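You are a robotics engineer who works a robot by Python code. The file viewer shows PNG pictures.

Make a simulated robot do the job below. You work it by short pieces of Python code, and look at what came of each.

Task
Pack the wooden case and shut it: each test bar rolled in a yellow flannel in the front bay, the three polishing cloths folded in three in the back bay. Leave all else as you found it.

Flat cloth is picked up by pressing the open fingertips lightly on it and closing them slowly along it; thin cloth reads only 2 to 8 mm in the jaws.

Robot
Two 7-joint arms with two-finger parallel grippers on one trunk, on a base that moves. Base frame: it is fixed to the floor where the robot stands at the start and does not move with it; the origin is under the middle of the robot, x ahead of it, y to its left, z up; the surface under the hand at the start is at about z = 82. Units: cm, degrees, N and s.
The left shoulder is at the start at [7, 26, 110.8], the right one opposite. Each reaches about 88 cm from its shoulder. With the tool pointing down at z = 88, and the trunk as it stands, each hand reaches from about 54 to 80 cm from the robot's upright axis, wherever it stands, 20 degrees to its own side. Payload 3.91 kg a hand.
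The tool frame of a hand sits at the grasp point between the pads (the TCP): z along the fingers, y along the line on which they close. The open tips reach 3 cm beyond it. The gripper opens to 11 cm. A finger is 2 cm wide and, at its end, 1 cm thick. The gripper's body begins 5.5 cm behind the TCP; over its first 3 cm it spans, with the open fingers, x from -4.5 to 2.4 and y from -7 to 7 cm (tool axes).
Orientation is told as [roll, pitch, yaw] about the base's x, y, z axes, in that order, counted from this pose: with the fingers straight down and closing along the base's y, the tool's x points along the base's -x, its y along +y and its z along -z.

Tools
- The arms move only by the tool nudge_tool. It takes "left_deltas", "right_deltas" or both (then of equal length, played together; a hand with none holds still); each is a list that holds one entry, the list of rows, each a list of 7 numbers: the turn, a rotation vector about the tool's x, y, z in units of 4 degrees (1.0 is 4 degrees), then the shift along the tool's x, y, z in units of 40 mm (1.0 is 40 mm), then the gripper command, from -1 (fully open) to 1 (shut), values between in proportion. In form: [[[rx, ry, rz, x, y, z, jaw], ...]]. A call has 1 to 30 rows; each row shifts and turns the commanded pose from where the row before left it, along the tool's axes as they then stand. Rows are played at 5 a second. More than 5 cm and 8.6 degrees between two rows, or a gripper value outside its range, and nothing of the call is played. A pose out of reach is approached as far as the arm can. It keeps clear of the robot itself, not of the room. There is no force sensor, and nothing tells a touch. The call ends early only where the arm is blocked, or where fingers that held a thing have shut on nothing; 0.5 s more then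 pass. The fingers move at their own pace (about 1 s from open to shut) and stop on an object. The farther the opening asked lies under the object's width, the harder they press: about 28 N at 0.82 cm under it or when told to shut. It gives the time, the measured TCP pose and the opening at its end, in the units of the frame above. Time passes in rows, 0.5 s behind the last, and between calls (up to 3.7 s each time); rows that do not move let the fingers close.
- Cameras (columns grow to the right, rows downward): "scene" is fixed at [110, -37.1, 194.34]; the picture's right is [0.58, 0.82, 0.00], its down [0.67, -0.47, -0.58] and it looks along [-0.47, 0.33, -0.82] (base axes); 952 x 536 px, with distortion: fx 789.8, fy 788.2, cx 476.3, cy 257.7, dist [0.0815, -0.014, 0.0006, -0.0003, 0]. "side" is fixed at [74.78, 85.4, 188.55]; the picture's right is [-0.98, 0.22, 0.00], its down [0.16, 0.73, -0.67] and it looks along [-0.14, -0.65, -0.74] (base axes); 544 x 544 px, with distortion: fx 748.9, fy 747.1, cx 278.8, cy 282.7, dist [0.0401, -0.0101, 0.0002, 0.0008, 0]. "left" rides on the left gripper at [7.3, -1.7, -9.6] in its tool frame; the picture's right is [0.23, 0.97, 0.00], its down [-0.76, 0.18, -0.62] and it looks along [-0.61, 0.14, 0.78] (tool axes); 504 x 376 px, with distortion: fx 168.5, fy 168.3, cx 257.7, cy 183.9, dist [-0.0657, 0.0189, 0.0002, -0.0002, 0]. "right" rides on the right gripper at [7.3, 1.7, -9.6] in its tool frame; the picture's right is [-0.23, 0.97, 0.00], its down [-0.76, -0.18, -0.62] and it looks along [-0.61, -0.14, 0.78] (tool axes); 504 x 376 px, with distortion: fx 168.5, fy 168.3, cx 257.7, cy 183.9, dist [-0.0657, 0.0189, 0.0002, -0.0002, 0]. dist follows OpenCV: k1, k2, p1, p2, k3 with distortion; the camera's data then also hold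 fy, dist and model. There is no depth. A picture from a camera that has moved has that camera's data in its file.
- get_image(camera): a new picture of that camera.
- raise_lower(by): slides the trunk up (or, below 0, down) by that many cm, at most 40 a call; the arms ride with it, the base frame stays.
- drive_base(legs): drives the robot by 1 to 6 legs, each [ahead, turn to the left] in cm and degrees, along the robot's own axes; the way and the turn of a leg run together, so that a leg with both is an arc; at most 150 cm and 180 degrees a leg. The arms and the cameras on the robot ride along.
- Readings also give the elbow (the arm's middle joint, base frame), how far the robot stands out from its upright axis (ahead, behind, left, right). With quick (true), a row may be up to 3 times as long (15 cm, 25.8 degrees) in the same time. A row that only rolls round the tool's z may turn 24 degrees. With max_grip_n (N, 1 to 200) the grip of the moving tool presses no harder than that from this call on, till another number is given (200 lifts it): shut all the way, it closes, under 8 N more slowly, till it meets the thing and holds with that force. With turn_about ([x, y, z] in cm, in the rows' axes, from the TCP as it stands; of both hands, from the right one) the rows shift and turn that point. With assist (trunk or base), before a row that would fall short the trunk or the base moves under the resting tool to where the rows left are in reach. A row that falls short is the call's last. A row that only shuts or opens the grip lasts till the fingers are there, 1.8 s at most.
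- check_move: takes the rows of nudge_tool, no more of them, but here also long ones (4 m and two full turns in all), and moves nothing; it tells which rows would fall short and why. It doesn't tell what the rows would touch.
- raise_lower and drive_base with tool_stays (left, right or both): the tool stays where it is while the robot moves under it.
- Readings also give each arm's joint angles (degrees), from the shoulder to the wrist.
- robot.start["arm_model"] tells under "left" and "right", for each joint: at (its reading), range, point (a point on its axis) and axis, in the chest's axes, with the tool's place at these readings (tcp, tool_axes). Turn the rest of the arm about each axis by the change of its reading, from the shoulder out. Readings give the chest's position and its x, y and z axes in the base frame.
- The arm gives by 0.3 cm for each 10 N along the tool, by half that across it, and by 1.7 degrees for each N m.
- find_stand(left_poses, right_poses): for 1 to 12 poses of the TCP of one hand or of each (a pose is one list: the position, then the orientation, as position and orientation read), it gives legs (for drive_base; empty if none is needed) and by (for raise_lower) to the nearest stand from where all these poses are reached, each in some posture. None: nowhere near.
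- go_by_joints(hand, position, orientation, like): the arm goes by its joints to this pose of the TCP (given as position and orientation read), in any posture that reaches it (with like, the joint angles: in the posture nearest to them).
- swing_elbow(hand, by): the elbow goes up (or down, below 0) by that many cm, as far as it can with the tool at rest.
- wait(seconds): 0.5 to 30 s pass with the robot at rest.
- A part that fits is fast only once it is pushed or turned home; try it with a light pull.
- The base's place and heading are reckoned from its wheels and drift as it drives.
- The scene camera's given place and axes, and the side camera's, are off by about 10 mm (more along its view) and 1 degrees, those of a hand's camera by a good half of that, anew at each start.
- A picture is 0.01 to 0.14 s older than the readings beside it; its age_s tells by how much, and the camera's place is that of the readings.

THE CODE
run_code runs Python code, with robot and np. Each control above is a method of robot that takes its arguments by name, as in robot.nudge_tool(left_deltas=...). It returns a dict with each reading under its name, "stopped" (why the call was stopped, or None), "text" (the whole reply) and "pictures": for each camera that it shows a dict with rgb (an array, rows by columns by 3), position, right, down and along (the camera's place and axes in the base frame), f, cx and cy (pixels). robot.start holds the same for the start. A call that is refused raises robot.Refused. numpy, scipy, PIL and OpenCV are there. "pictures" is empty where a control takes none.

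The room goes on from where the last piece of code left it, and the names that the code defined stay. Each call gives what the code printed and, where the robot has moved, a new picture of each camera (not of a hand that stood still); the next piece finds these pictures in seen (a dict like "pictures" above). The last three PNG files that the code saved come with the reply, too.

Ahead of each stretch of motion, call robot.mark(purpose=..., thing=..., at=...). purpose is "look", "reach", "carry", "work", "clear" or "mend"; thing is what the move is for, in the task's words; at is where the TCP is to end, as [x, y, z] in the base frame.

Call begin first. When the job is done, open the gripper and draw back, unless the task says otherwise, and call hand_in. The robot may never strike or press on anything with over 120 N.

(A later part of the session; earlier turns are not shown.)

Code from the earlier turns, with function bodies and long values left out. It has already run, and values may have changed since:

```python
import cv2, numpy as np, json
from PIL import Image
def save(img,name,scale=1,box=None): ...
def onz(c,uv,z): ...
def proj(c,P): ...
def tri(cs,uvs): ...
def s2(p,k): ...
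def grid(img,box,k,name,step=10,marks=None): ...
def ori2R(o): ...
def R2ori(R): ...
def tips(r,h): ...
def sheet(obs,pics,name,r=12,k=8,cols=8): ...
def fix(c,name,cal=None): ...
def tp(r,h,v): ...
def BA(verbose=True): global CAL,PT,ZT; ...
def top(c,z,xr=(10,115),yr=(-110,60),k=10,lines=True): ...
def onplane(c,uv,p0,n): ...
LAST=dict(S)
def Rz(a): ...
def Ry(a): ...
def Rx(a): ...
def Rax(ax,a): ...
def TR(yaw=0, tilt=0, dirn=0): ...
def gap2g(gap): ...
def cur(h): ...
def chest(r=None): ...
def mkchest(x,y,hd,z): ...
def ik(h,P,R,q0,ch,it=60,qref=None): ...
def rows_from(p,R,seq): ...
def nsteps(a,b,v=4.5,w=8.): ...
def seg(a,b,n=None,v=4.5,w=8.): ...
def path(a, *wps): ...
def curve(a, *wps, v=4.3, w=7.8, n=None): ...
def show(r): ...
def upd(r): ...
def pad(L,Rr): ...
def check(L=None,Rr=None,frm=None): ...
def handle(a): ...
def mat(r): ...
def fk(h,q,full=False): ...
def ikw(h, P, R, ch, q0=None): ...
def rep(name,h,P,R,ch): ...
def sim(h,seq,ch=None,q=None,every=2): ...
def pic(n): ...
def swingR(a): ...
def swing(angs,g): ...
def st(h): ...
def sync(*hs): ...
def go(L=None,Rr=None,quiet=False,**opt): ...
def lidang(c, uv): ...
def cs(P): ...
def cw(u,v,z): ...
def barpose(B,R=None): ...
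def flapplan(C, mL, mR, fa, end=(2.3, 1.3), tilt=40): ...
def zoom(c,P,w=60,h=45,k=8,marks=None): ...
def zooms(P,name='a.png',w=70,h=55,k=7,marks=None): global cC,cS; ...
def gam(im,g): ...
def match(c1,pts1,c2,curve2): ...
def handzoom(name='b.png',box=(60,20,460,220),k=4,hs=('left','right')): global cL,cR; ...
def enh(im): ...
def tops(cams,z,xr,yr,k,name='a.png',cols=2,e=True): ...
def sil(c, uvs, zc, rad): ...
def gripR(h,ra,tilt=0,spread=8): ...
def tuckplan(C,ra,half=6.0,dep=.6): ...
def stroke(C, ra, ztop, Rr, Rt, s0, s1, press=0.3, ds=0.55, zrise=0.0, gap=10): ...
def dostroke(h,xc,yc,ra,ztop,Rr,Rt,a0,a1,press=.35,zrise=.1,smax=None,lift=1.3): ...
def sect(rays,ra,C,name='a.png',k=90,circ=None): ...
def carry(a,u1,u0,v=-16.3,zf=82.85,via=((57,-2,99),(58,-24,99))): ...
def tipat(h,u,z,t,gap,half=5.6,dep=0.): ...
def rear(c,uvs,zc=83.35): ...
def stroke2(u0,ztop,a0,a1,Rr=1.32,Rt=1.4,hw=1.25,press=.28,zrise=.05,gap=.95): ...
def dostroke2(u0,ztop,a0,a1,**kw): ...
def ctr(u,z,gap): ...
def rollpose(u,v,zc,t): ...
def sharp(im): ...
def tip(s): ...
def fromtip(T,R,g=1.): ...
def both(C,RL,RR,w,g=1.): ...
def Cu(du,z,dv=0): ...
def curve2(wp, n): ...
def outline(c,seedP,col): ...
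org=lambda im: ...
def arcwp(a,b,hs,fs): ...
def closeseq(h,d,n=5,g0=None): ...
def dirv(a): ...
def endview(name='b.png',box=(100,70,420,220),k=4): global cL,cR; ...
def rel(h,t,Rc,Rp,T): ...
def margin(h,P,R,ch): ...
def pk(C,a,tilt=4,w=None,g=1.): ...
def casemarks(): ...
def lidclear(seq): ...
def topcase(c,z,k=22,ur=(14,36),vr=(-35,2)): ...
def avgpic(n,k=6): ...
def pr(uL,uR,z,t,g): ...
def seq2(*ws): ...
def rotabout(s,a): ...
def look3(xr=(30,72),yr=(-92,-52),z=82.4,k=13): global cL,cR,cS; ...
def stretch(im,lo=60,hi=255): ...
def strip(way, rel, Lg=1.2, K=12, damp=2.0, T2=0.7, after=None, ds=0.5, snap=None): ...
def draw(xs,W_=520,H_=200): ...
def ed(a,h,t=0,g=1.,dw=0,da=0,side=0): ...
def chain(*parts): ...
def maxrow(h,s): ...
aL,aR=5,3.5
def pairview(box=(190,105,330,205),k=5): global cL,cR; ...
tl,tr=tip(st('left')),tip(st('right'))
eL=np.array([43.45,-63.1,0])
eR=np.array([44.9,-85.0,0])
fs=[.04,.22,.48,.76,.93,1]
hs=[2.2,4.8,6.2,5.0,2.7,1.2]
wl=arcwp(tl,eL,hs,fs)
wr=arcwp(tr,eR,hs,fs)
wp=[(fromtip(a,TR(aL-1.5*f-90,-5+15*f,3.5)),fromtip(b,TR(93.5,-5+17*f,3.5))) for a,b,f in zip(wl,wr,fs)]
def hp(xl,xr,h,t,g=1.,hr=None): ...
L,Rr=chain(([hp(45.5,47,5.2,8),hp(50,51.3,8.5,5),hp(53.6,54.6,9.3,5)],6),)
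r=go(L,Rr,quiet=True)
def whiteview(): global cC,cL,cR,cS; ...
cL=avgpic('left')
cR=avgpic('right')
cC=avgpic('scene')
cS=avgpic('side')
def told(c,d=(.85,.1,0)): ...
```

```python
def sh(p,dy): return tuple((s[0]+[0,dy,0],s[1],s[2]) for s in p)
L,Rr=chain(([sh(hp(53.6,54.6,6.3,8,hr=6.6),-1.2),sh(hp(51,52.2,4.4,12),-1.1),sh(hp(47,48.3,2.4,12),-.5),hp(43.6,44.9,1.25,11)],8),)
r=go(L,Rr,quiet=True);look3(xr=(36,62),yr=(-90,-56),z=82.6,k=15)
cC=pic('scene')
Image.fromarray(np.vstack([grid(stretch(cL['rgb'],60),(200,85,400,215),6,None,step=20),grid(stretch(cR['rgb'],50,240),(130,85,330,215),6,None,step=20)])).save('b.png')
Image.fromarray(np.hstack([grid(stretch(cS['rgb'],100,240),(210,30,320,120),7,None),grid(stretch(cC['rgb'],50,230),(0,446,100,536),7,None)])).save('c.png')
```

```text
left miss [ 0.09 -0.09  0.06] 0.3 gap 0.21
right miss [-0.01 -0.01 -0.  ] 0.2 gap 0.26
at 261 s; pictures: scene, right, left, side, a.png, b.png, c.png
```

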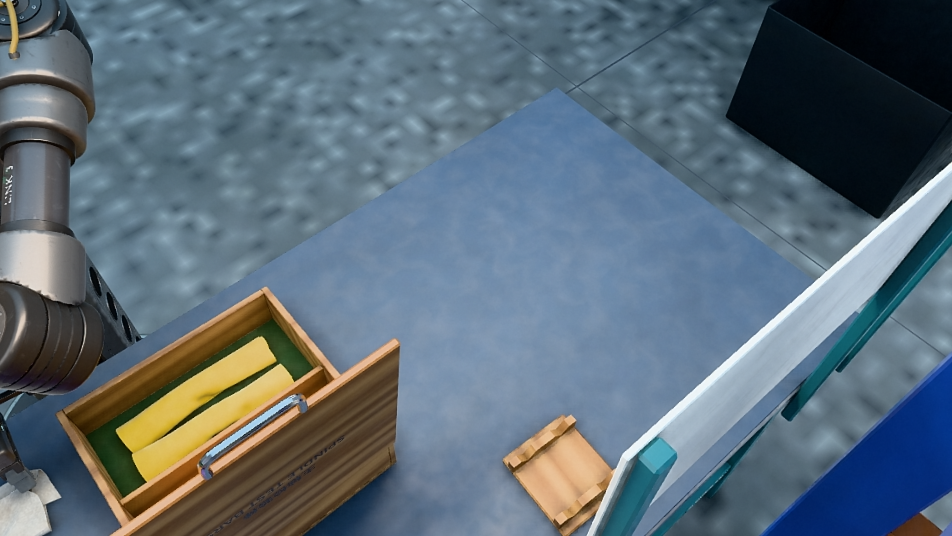

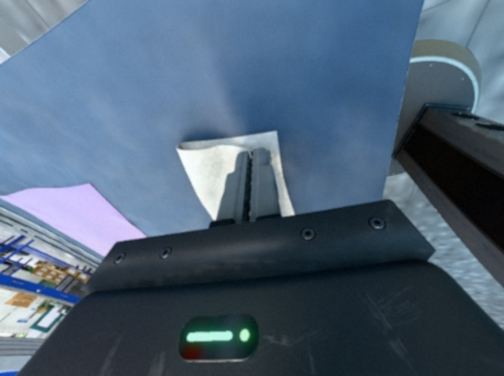

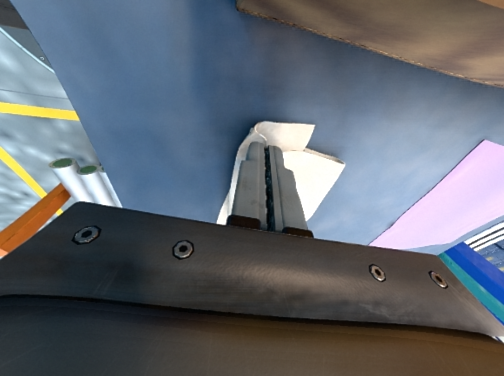

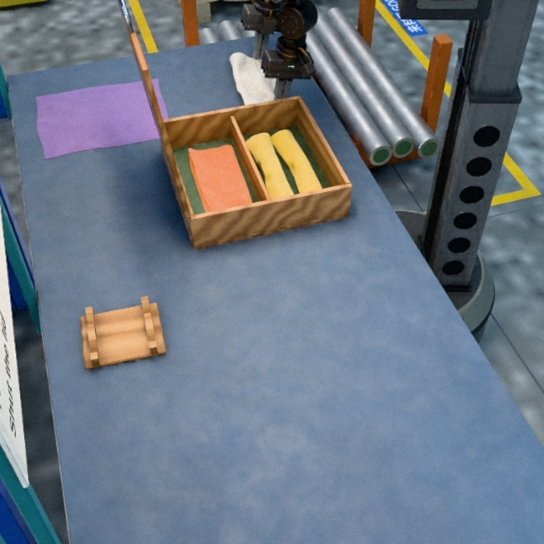

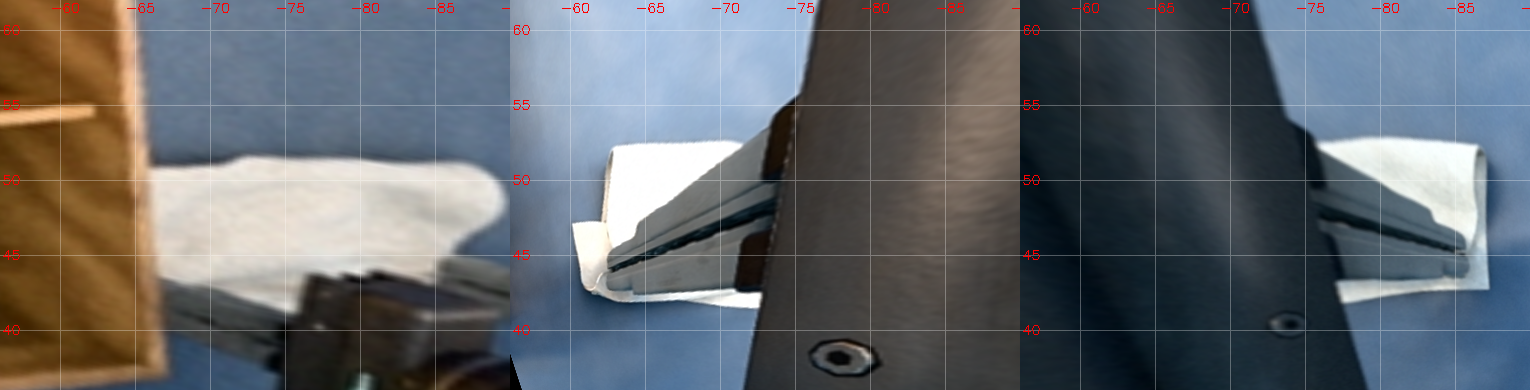

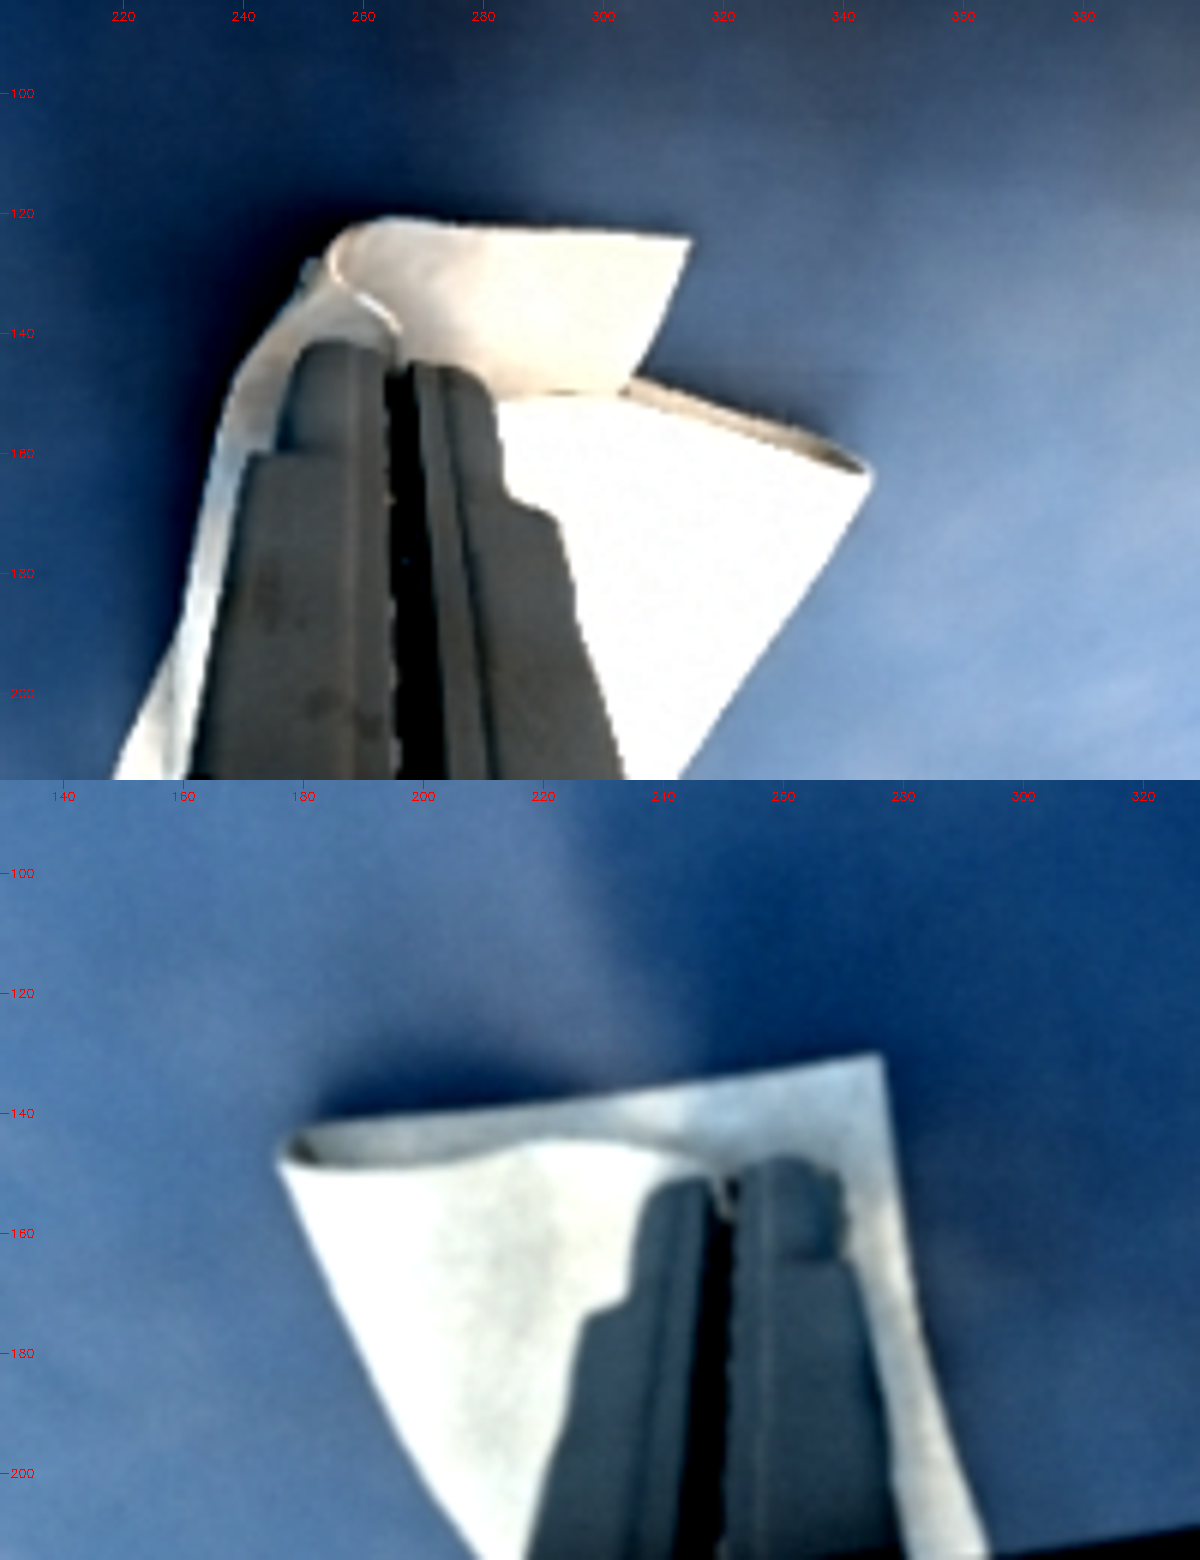

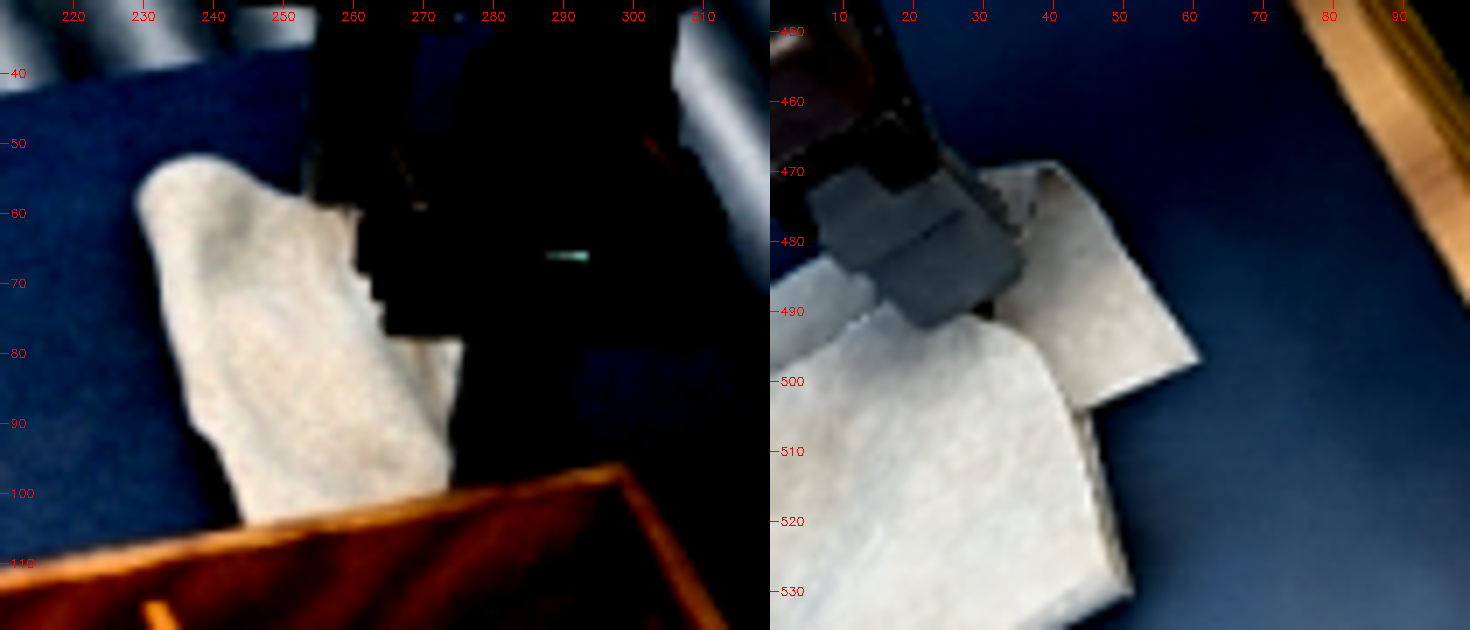

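```python
L,Rr=chain(([hp(45.8,47.2,5,8),hp(50.5,51.8,7.8,4,hr=8.6),hp(55,56.6,4.8,0,hr=5.4),hp(58.5,60.4,1.0,-2)],9),([hp(58.6,60.5,.75,-2,g=gap2g(1.5))],1),([hp(59.3,61.2,.9,-2,g=gap2g(3.8))],2),([hp(59.8,61.6,3,-2,g=gap2g(4.0))],2))
r=check(L,Rr)
def wv():
    look3(xr=(38,68),yr=(-90,-56),z=82.5,k=15)
    Image.fromarray(np.vstack([grid(stretch(cL['rgb'],120),(100,70,310,210),6,None,step=20),grid(stretch(cR['rgb'],100,255),(210,75,420,215),6,None,step=20)])).save('b.png')
if 'every row' in r['text']:
    robot.mark(purpose='mend',thing='white polishing cloth',at=[61.6,-84.2,85.2])
    r=go(L,Rr,quiet=True);wv()
```

```text
every row is in reach
left miss [ 0.05 -0.13 -0.01] 0.2 gap 4.06
right miss [ 0.08  0.03 -0.02] 0.1 gap 4.06
at 264 s; pictures: scene, right, left, side, a.png, b.png
```

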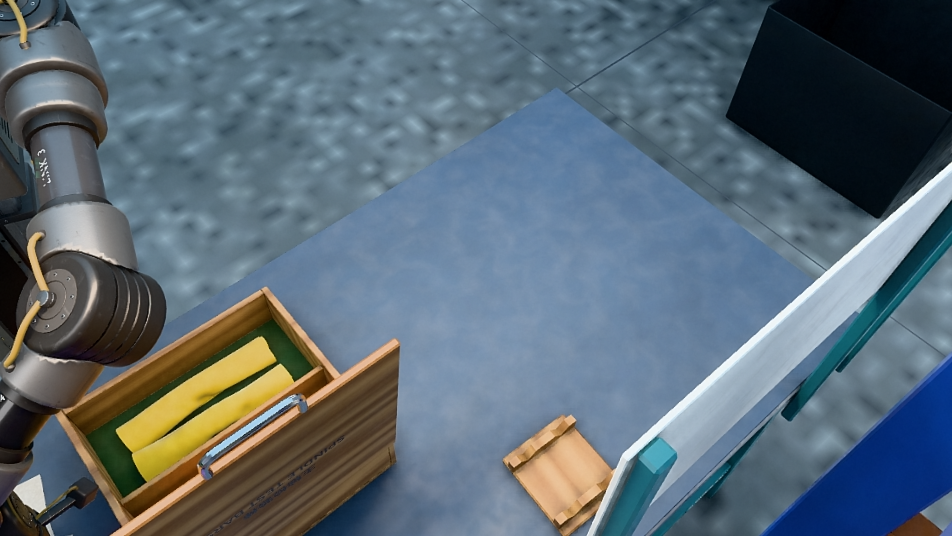

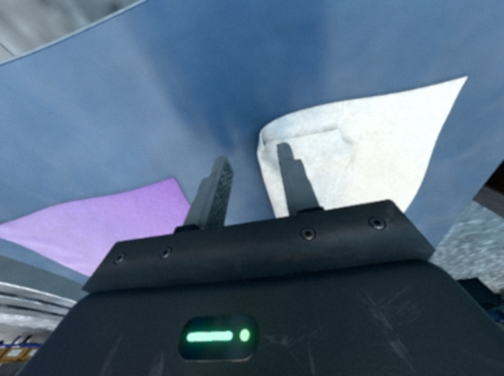

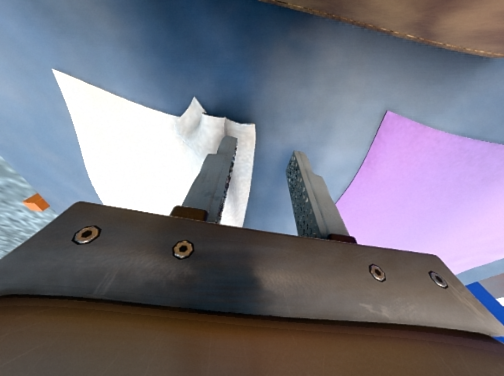

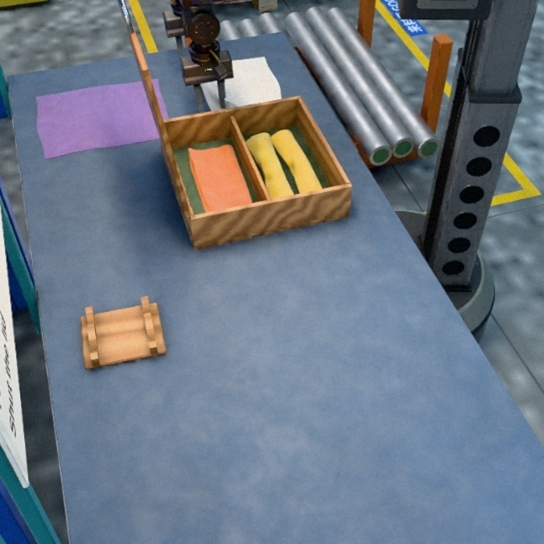

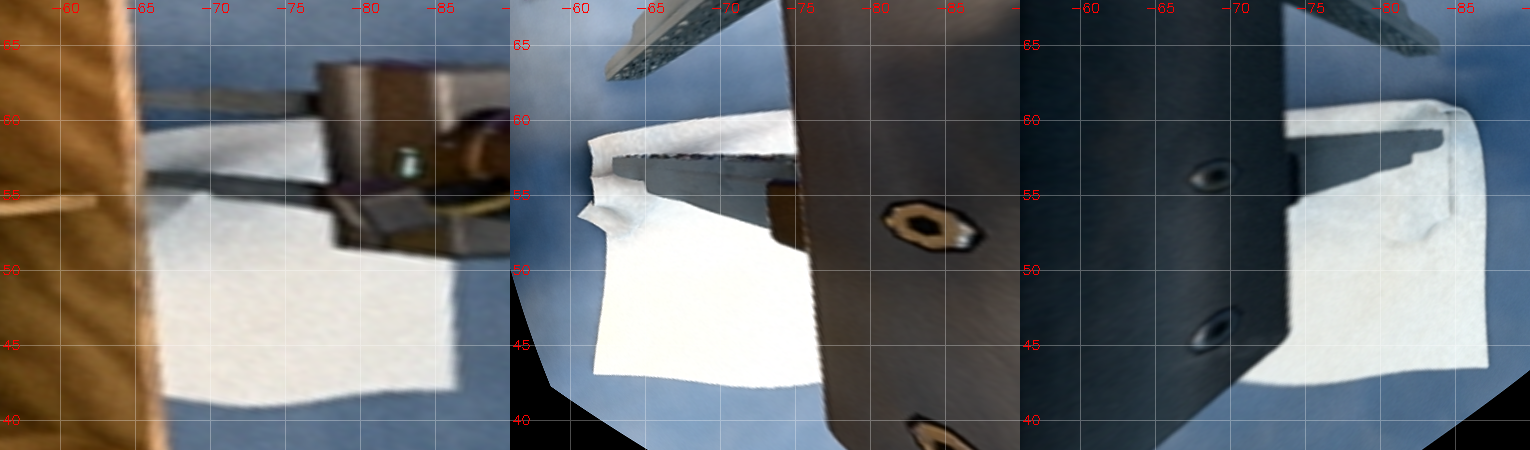

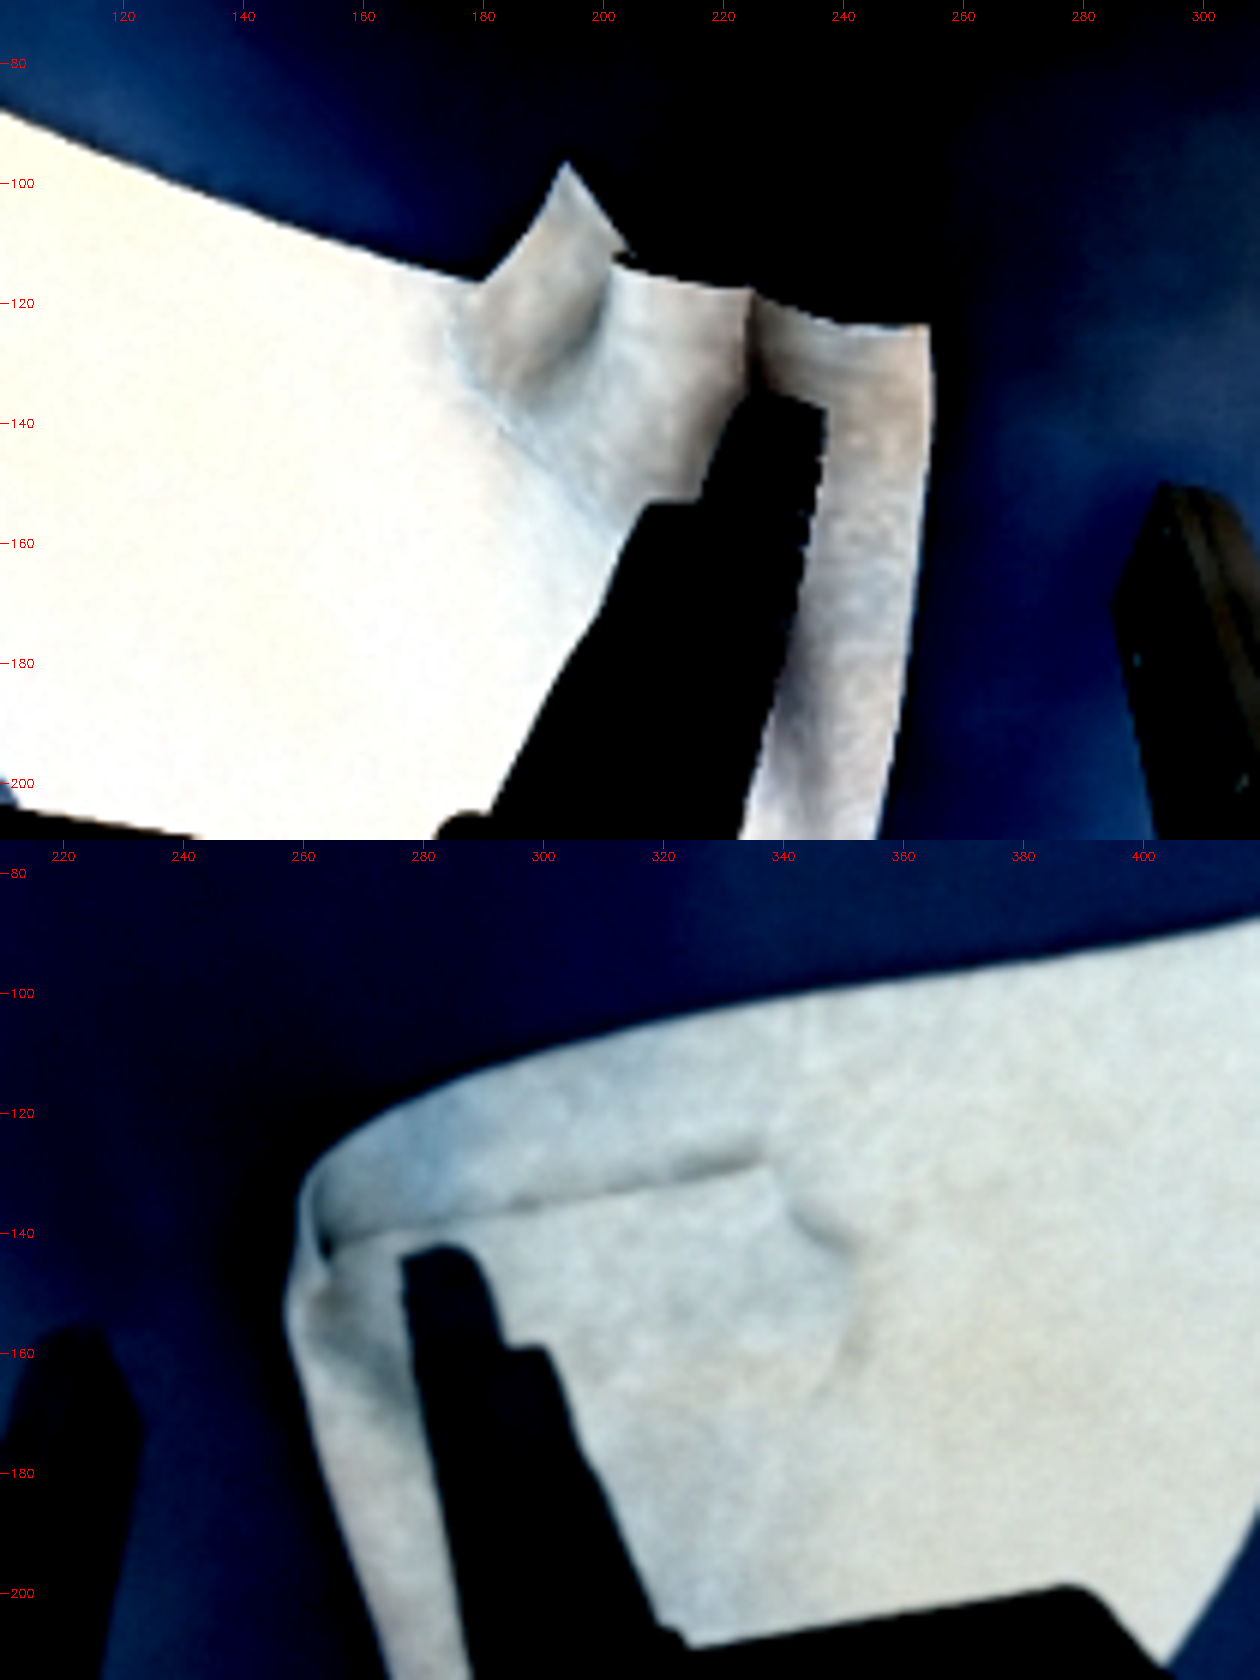

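```python
import inspect
names=['st','cur','TR','Rz','dirv','gap2g','path','curve','tip','tips','fromtip','curve2','chain','arcwp','closeseq','pk','hp','sh','ed','rotabout','go','check','sim','maxrow','margin','mkchest','lidclear','show','pic','avgpic','told','onz','tri','match','proj','tops','topcase','look3','wv','whiteview','endview','pairview','handzoom','zooms','grid','stretch','gam','save','strip','upd','sync','handle','swingR','swing','lidang','cw','cs']
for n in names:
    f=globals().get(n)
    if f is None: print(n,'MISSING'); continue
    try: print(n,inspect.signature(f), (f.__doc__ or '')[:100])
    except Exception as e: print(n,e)
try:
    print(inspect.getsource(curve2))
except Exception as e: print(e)
st()
```

```text
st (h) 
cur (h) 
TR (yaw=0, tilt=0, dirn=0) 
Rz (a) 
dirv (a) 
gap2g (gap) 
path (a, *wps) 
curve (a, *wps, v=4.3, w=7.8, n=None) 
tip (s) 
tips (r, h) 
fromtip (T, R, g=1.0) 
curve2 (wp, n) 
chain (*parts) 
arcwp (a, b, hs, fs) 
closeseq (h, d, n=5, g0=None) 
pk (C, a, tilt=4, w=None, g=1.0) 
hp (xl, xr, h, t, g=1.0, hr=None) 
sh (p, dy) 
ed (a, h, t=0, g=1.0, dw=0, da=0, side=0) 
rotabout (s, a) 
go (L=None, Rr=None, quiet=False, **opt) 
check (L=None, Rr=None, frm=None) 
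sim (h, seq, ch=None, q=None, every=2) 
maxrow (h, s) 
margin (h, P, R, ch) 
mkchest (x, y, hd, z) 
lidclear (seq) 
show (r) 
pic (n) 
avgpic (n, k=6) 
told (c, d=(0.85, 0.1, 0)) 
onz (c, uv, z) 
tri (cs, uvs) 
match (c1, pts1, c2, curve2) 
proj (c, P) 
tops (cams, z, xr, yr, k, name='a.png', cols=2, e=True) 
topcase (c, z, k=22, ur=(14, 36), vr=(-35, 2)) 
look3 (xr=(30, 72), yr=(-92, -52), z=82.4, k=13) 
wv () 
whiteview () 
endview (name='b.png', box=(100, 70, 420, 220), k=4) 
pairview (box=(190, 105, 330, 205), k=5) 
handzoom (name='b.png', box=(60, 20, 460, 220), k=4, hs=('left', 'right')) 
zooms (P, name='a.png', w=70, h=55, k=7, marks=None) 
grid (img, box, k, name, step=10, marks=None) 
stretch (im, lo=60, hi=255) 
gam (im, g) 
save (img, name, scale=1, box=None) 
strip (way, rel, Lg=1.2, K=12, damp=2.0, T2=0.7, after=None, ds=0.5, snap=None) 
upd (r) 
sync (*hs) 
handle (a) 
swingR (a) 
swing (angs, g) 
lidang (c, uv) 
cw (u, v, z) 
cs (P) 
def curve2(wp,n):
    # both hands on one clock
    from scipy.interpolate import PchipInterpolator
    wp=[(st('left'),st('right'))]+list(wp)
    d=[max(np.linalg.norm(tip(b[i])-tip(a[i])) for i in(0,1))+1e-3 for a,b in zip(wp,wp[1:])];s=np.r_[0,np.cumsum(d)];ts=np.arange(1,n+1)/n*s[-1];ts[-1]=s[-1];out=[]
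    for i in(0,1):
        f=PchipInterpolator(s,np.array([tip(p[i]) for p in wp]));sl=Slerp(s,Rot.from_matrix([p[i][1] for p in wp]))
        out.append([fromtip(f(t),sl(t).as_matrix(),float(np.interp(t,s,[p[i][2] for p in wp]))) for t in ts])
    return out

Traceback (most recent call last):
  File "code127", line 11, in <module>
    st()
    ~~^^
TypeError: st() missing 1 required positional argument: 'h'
at 264 s; pictures: none, as the robot has not moved
```

```python
look3()
handzoom()
save(pic('scene')['rgb'],'c.png',1.5)
```

```text
at 264 s; pictures: a.png, b.png, c.png
```

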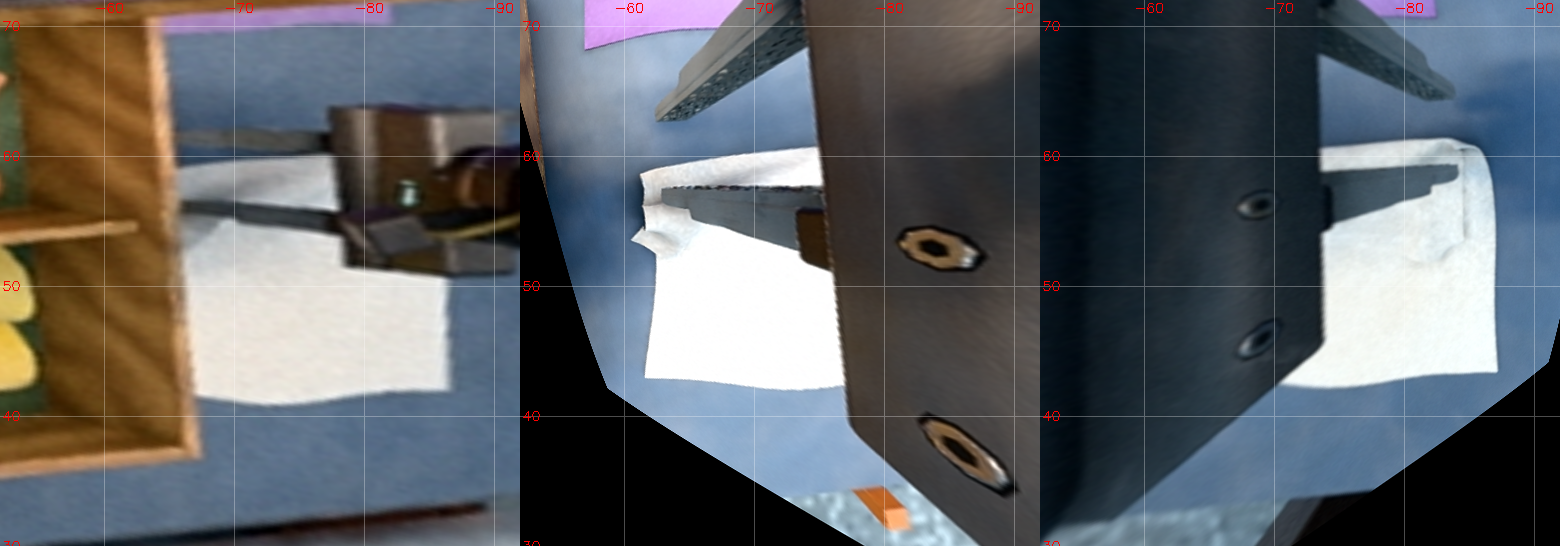

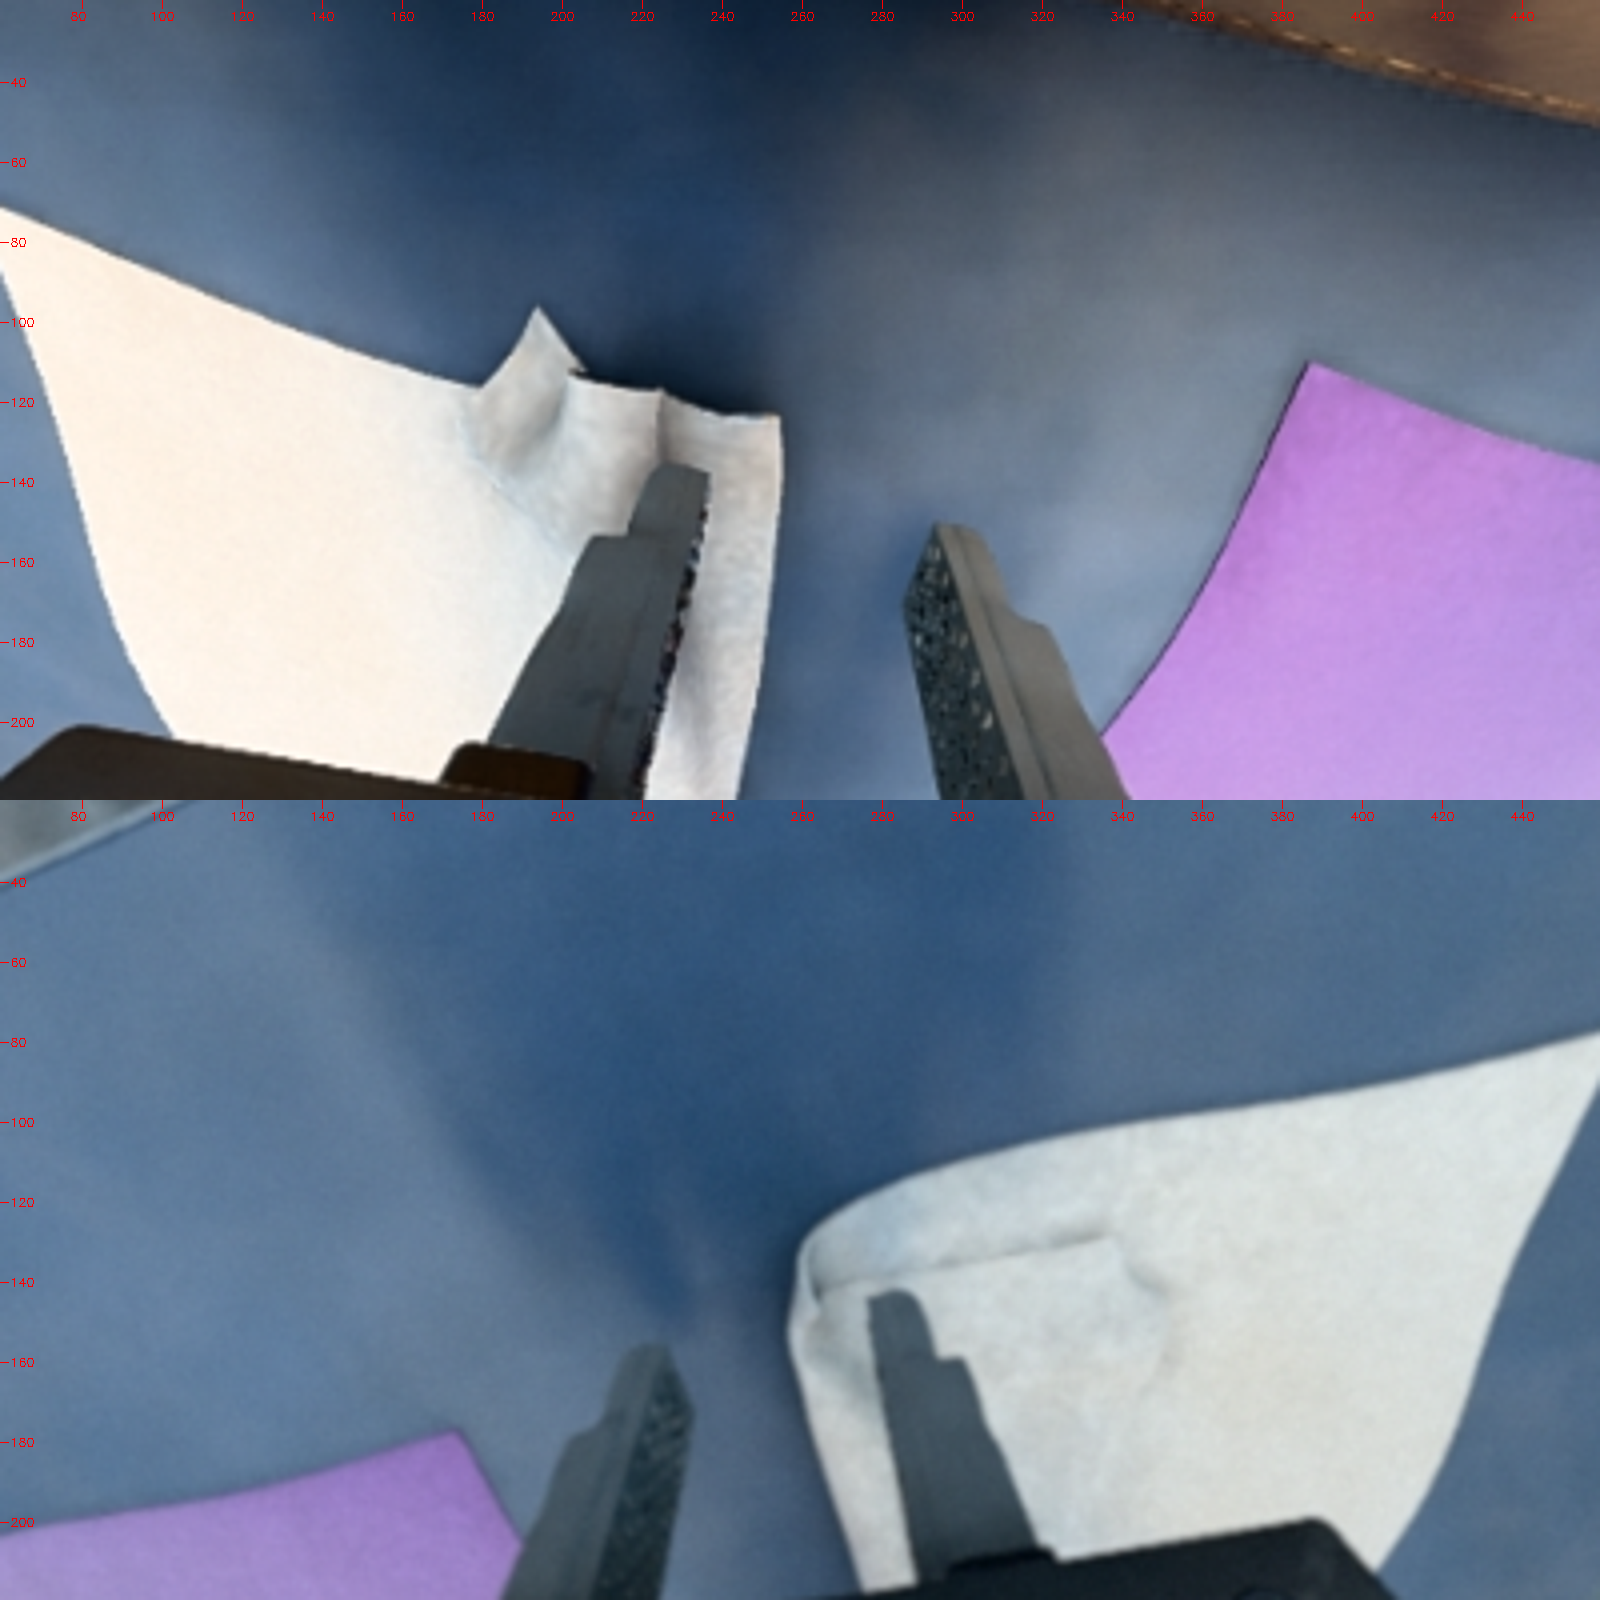

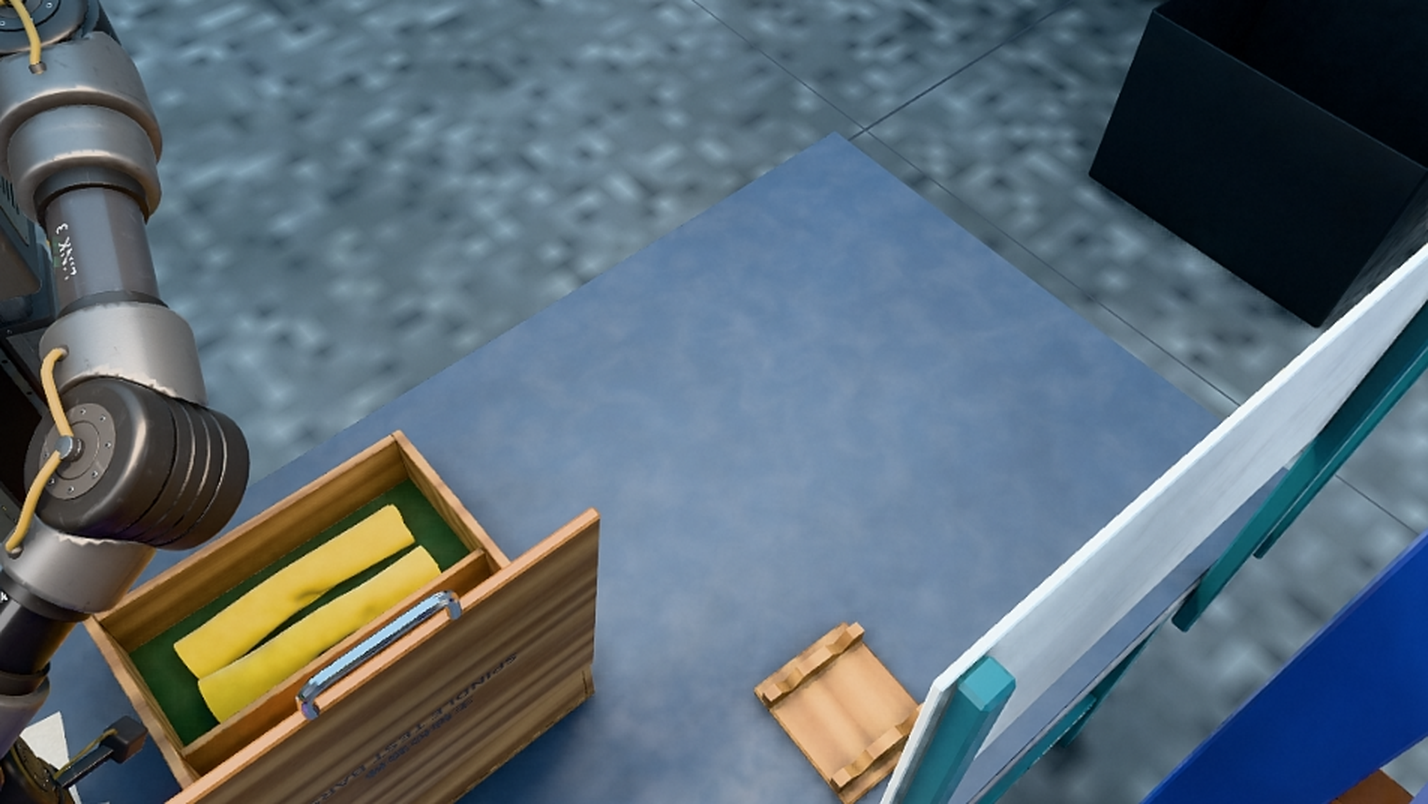

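```python
show(LAST)
cL=avgpic('left',8);cR=avgpic('right',8)
Image.fromarray(np.vstack([grid(stretch(cL['rgb'],130),(160,85,280,205),9,None,step=10)])).save('a.png')
Image.fromarray(np.vstack([grid(stretch(cR['rgb'],140,240),(245,95,385,205),9,None,step=10)])).save('b.png')
```

```text
left [59.95, -62.57, 87.99] [-2.1, 0.0, -86.7] gap 4.06 q [85.4, 5.1, -119.6, 77.2, -59.8, 3.9, 89.8] elb [55.7, -42.7, 126.3]
right [61.78, -84.13, 87.98] [2.1, 0.1, 93.5] gap 4.06 q [82.3, 4.4, -115.4, 56.7, -65.6, 8.5, 39.3] elb [43.8, -94.2, 124.4]
t 264.2 base [6.12, -58.91, -12.8] chest [6.22, -58.95, 130.85] stopped None
at 264 s; pictures: a.png, b.png
```

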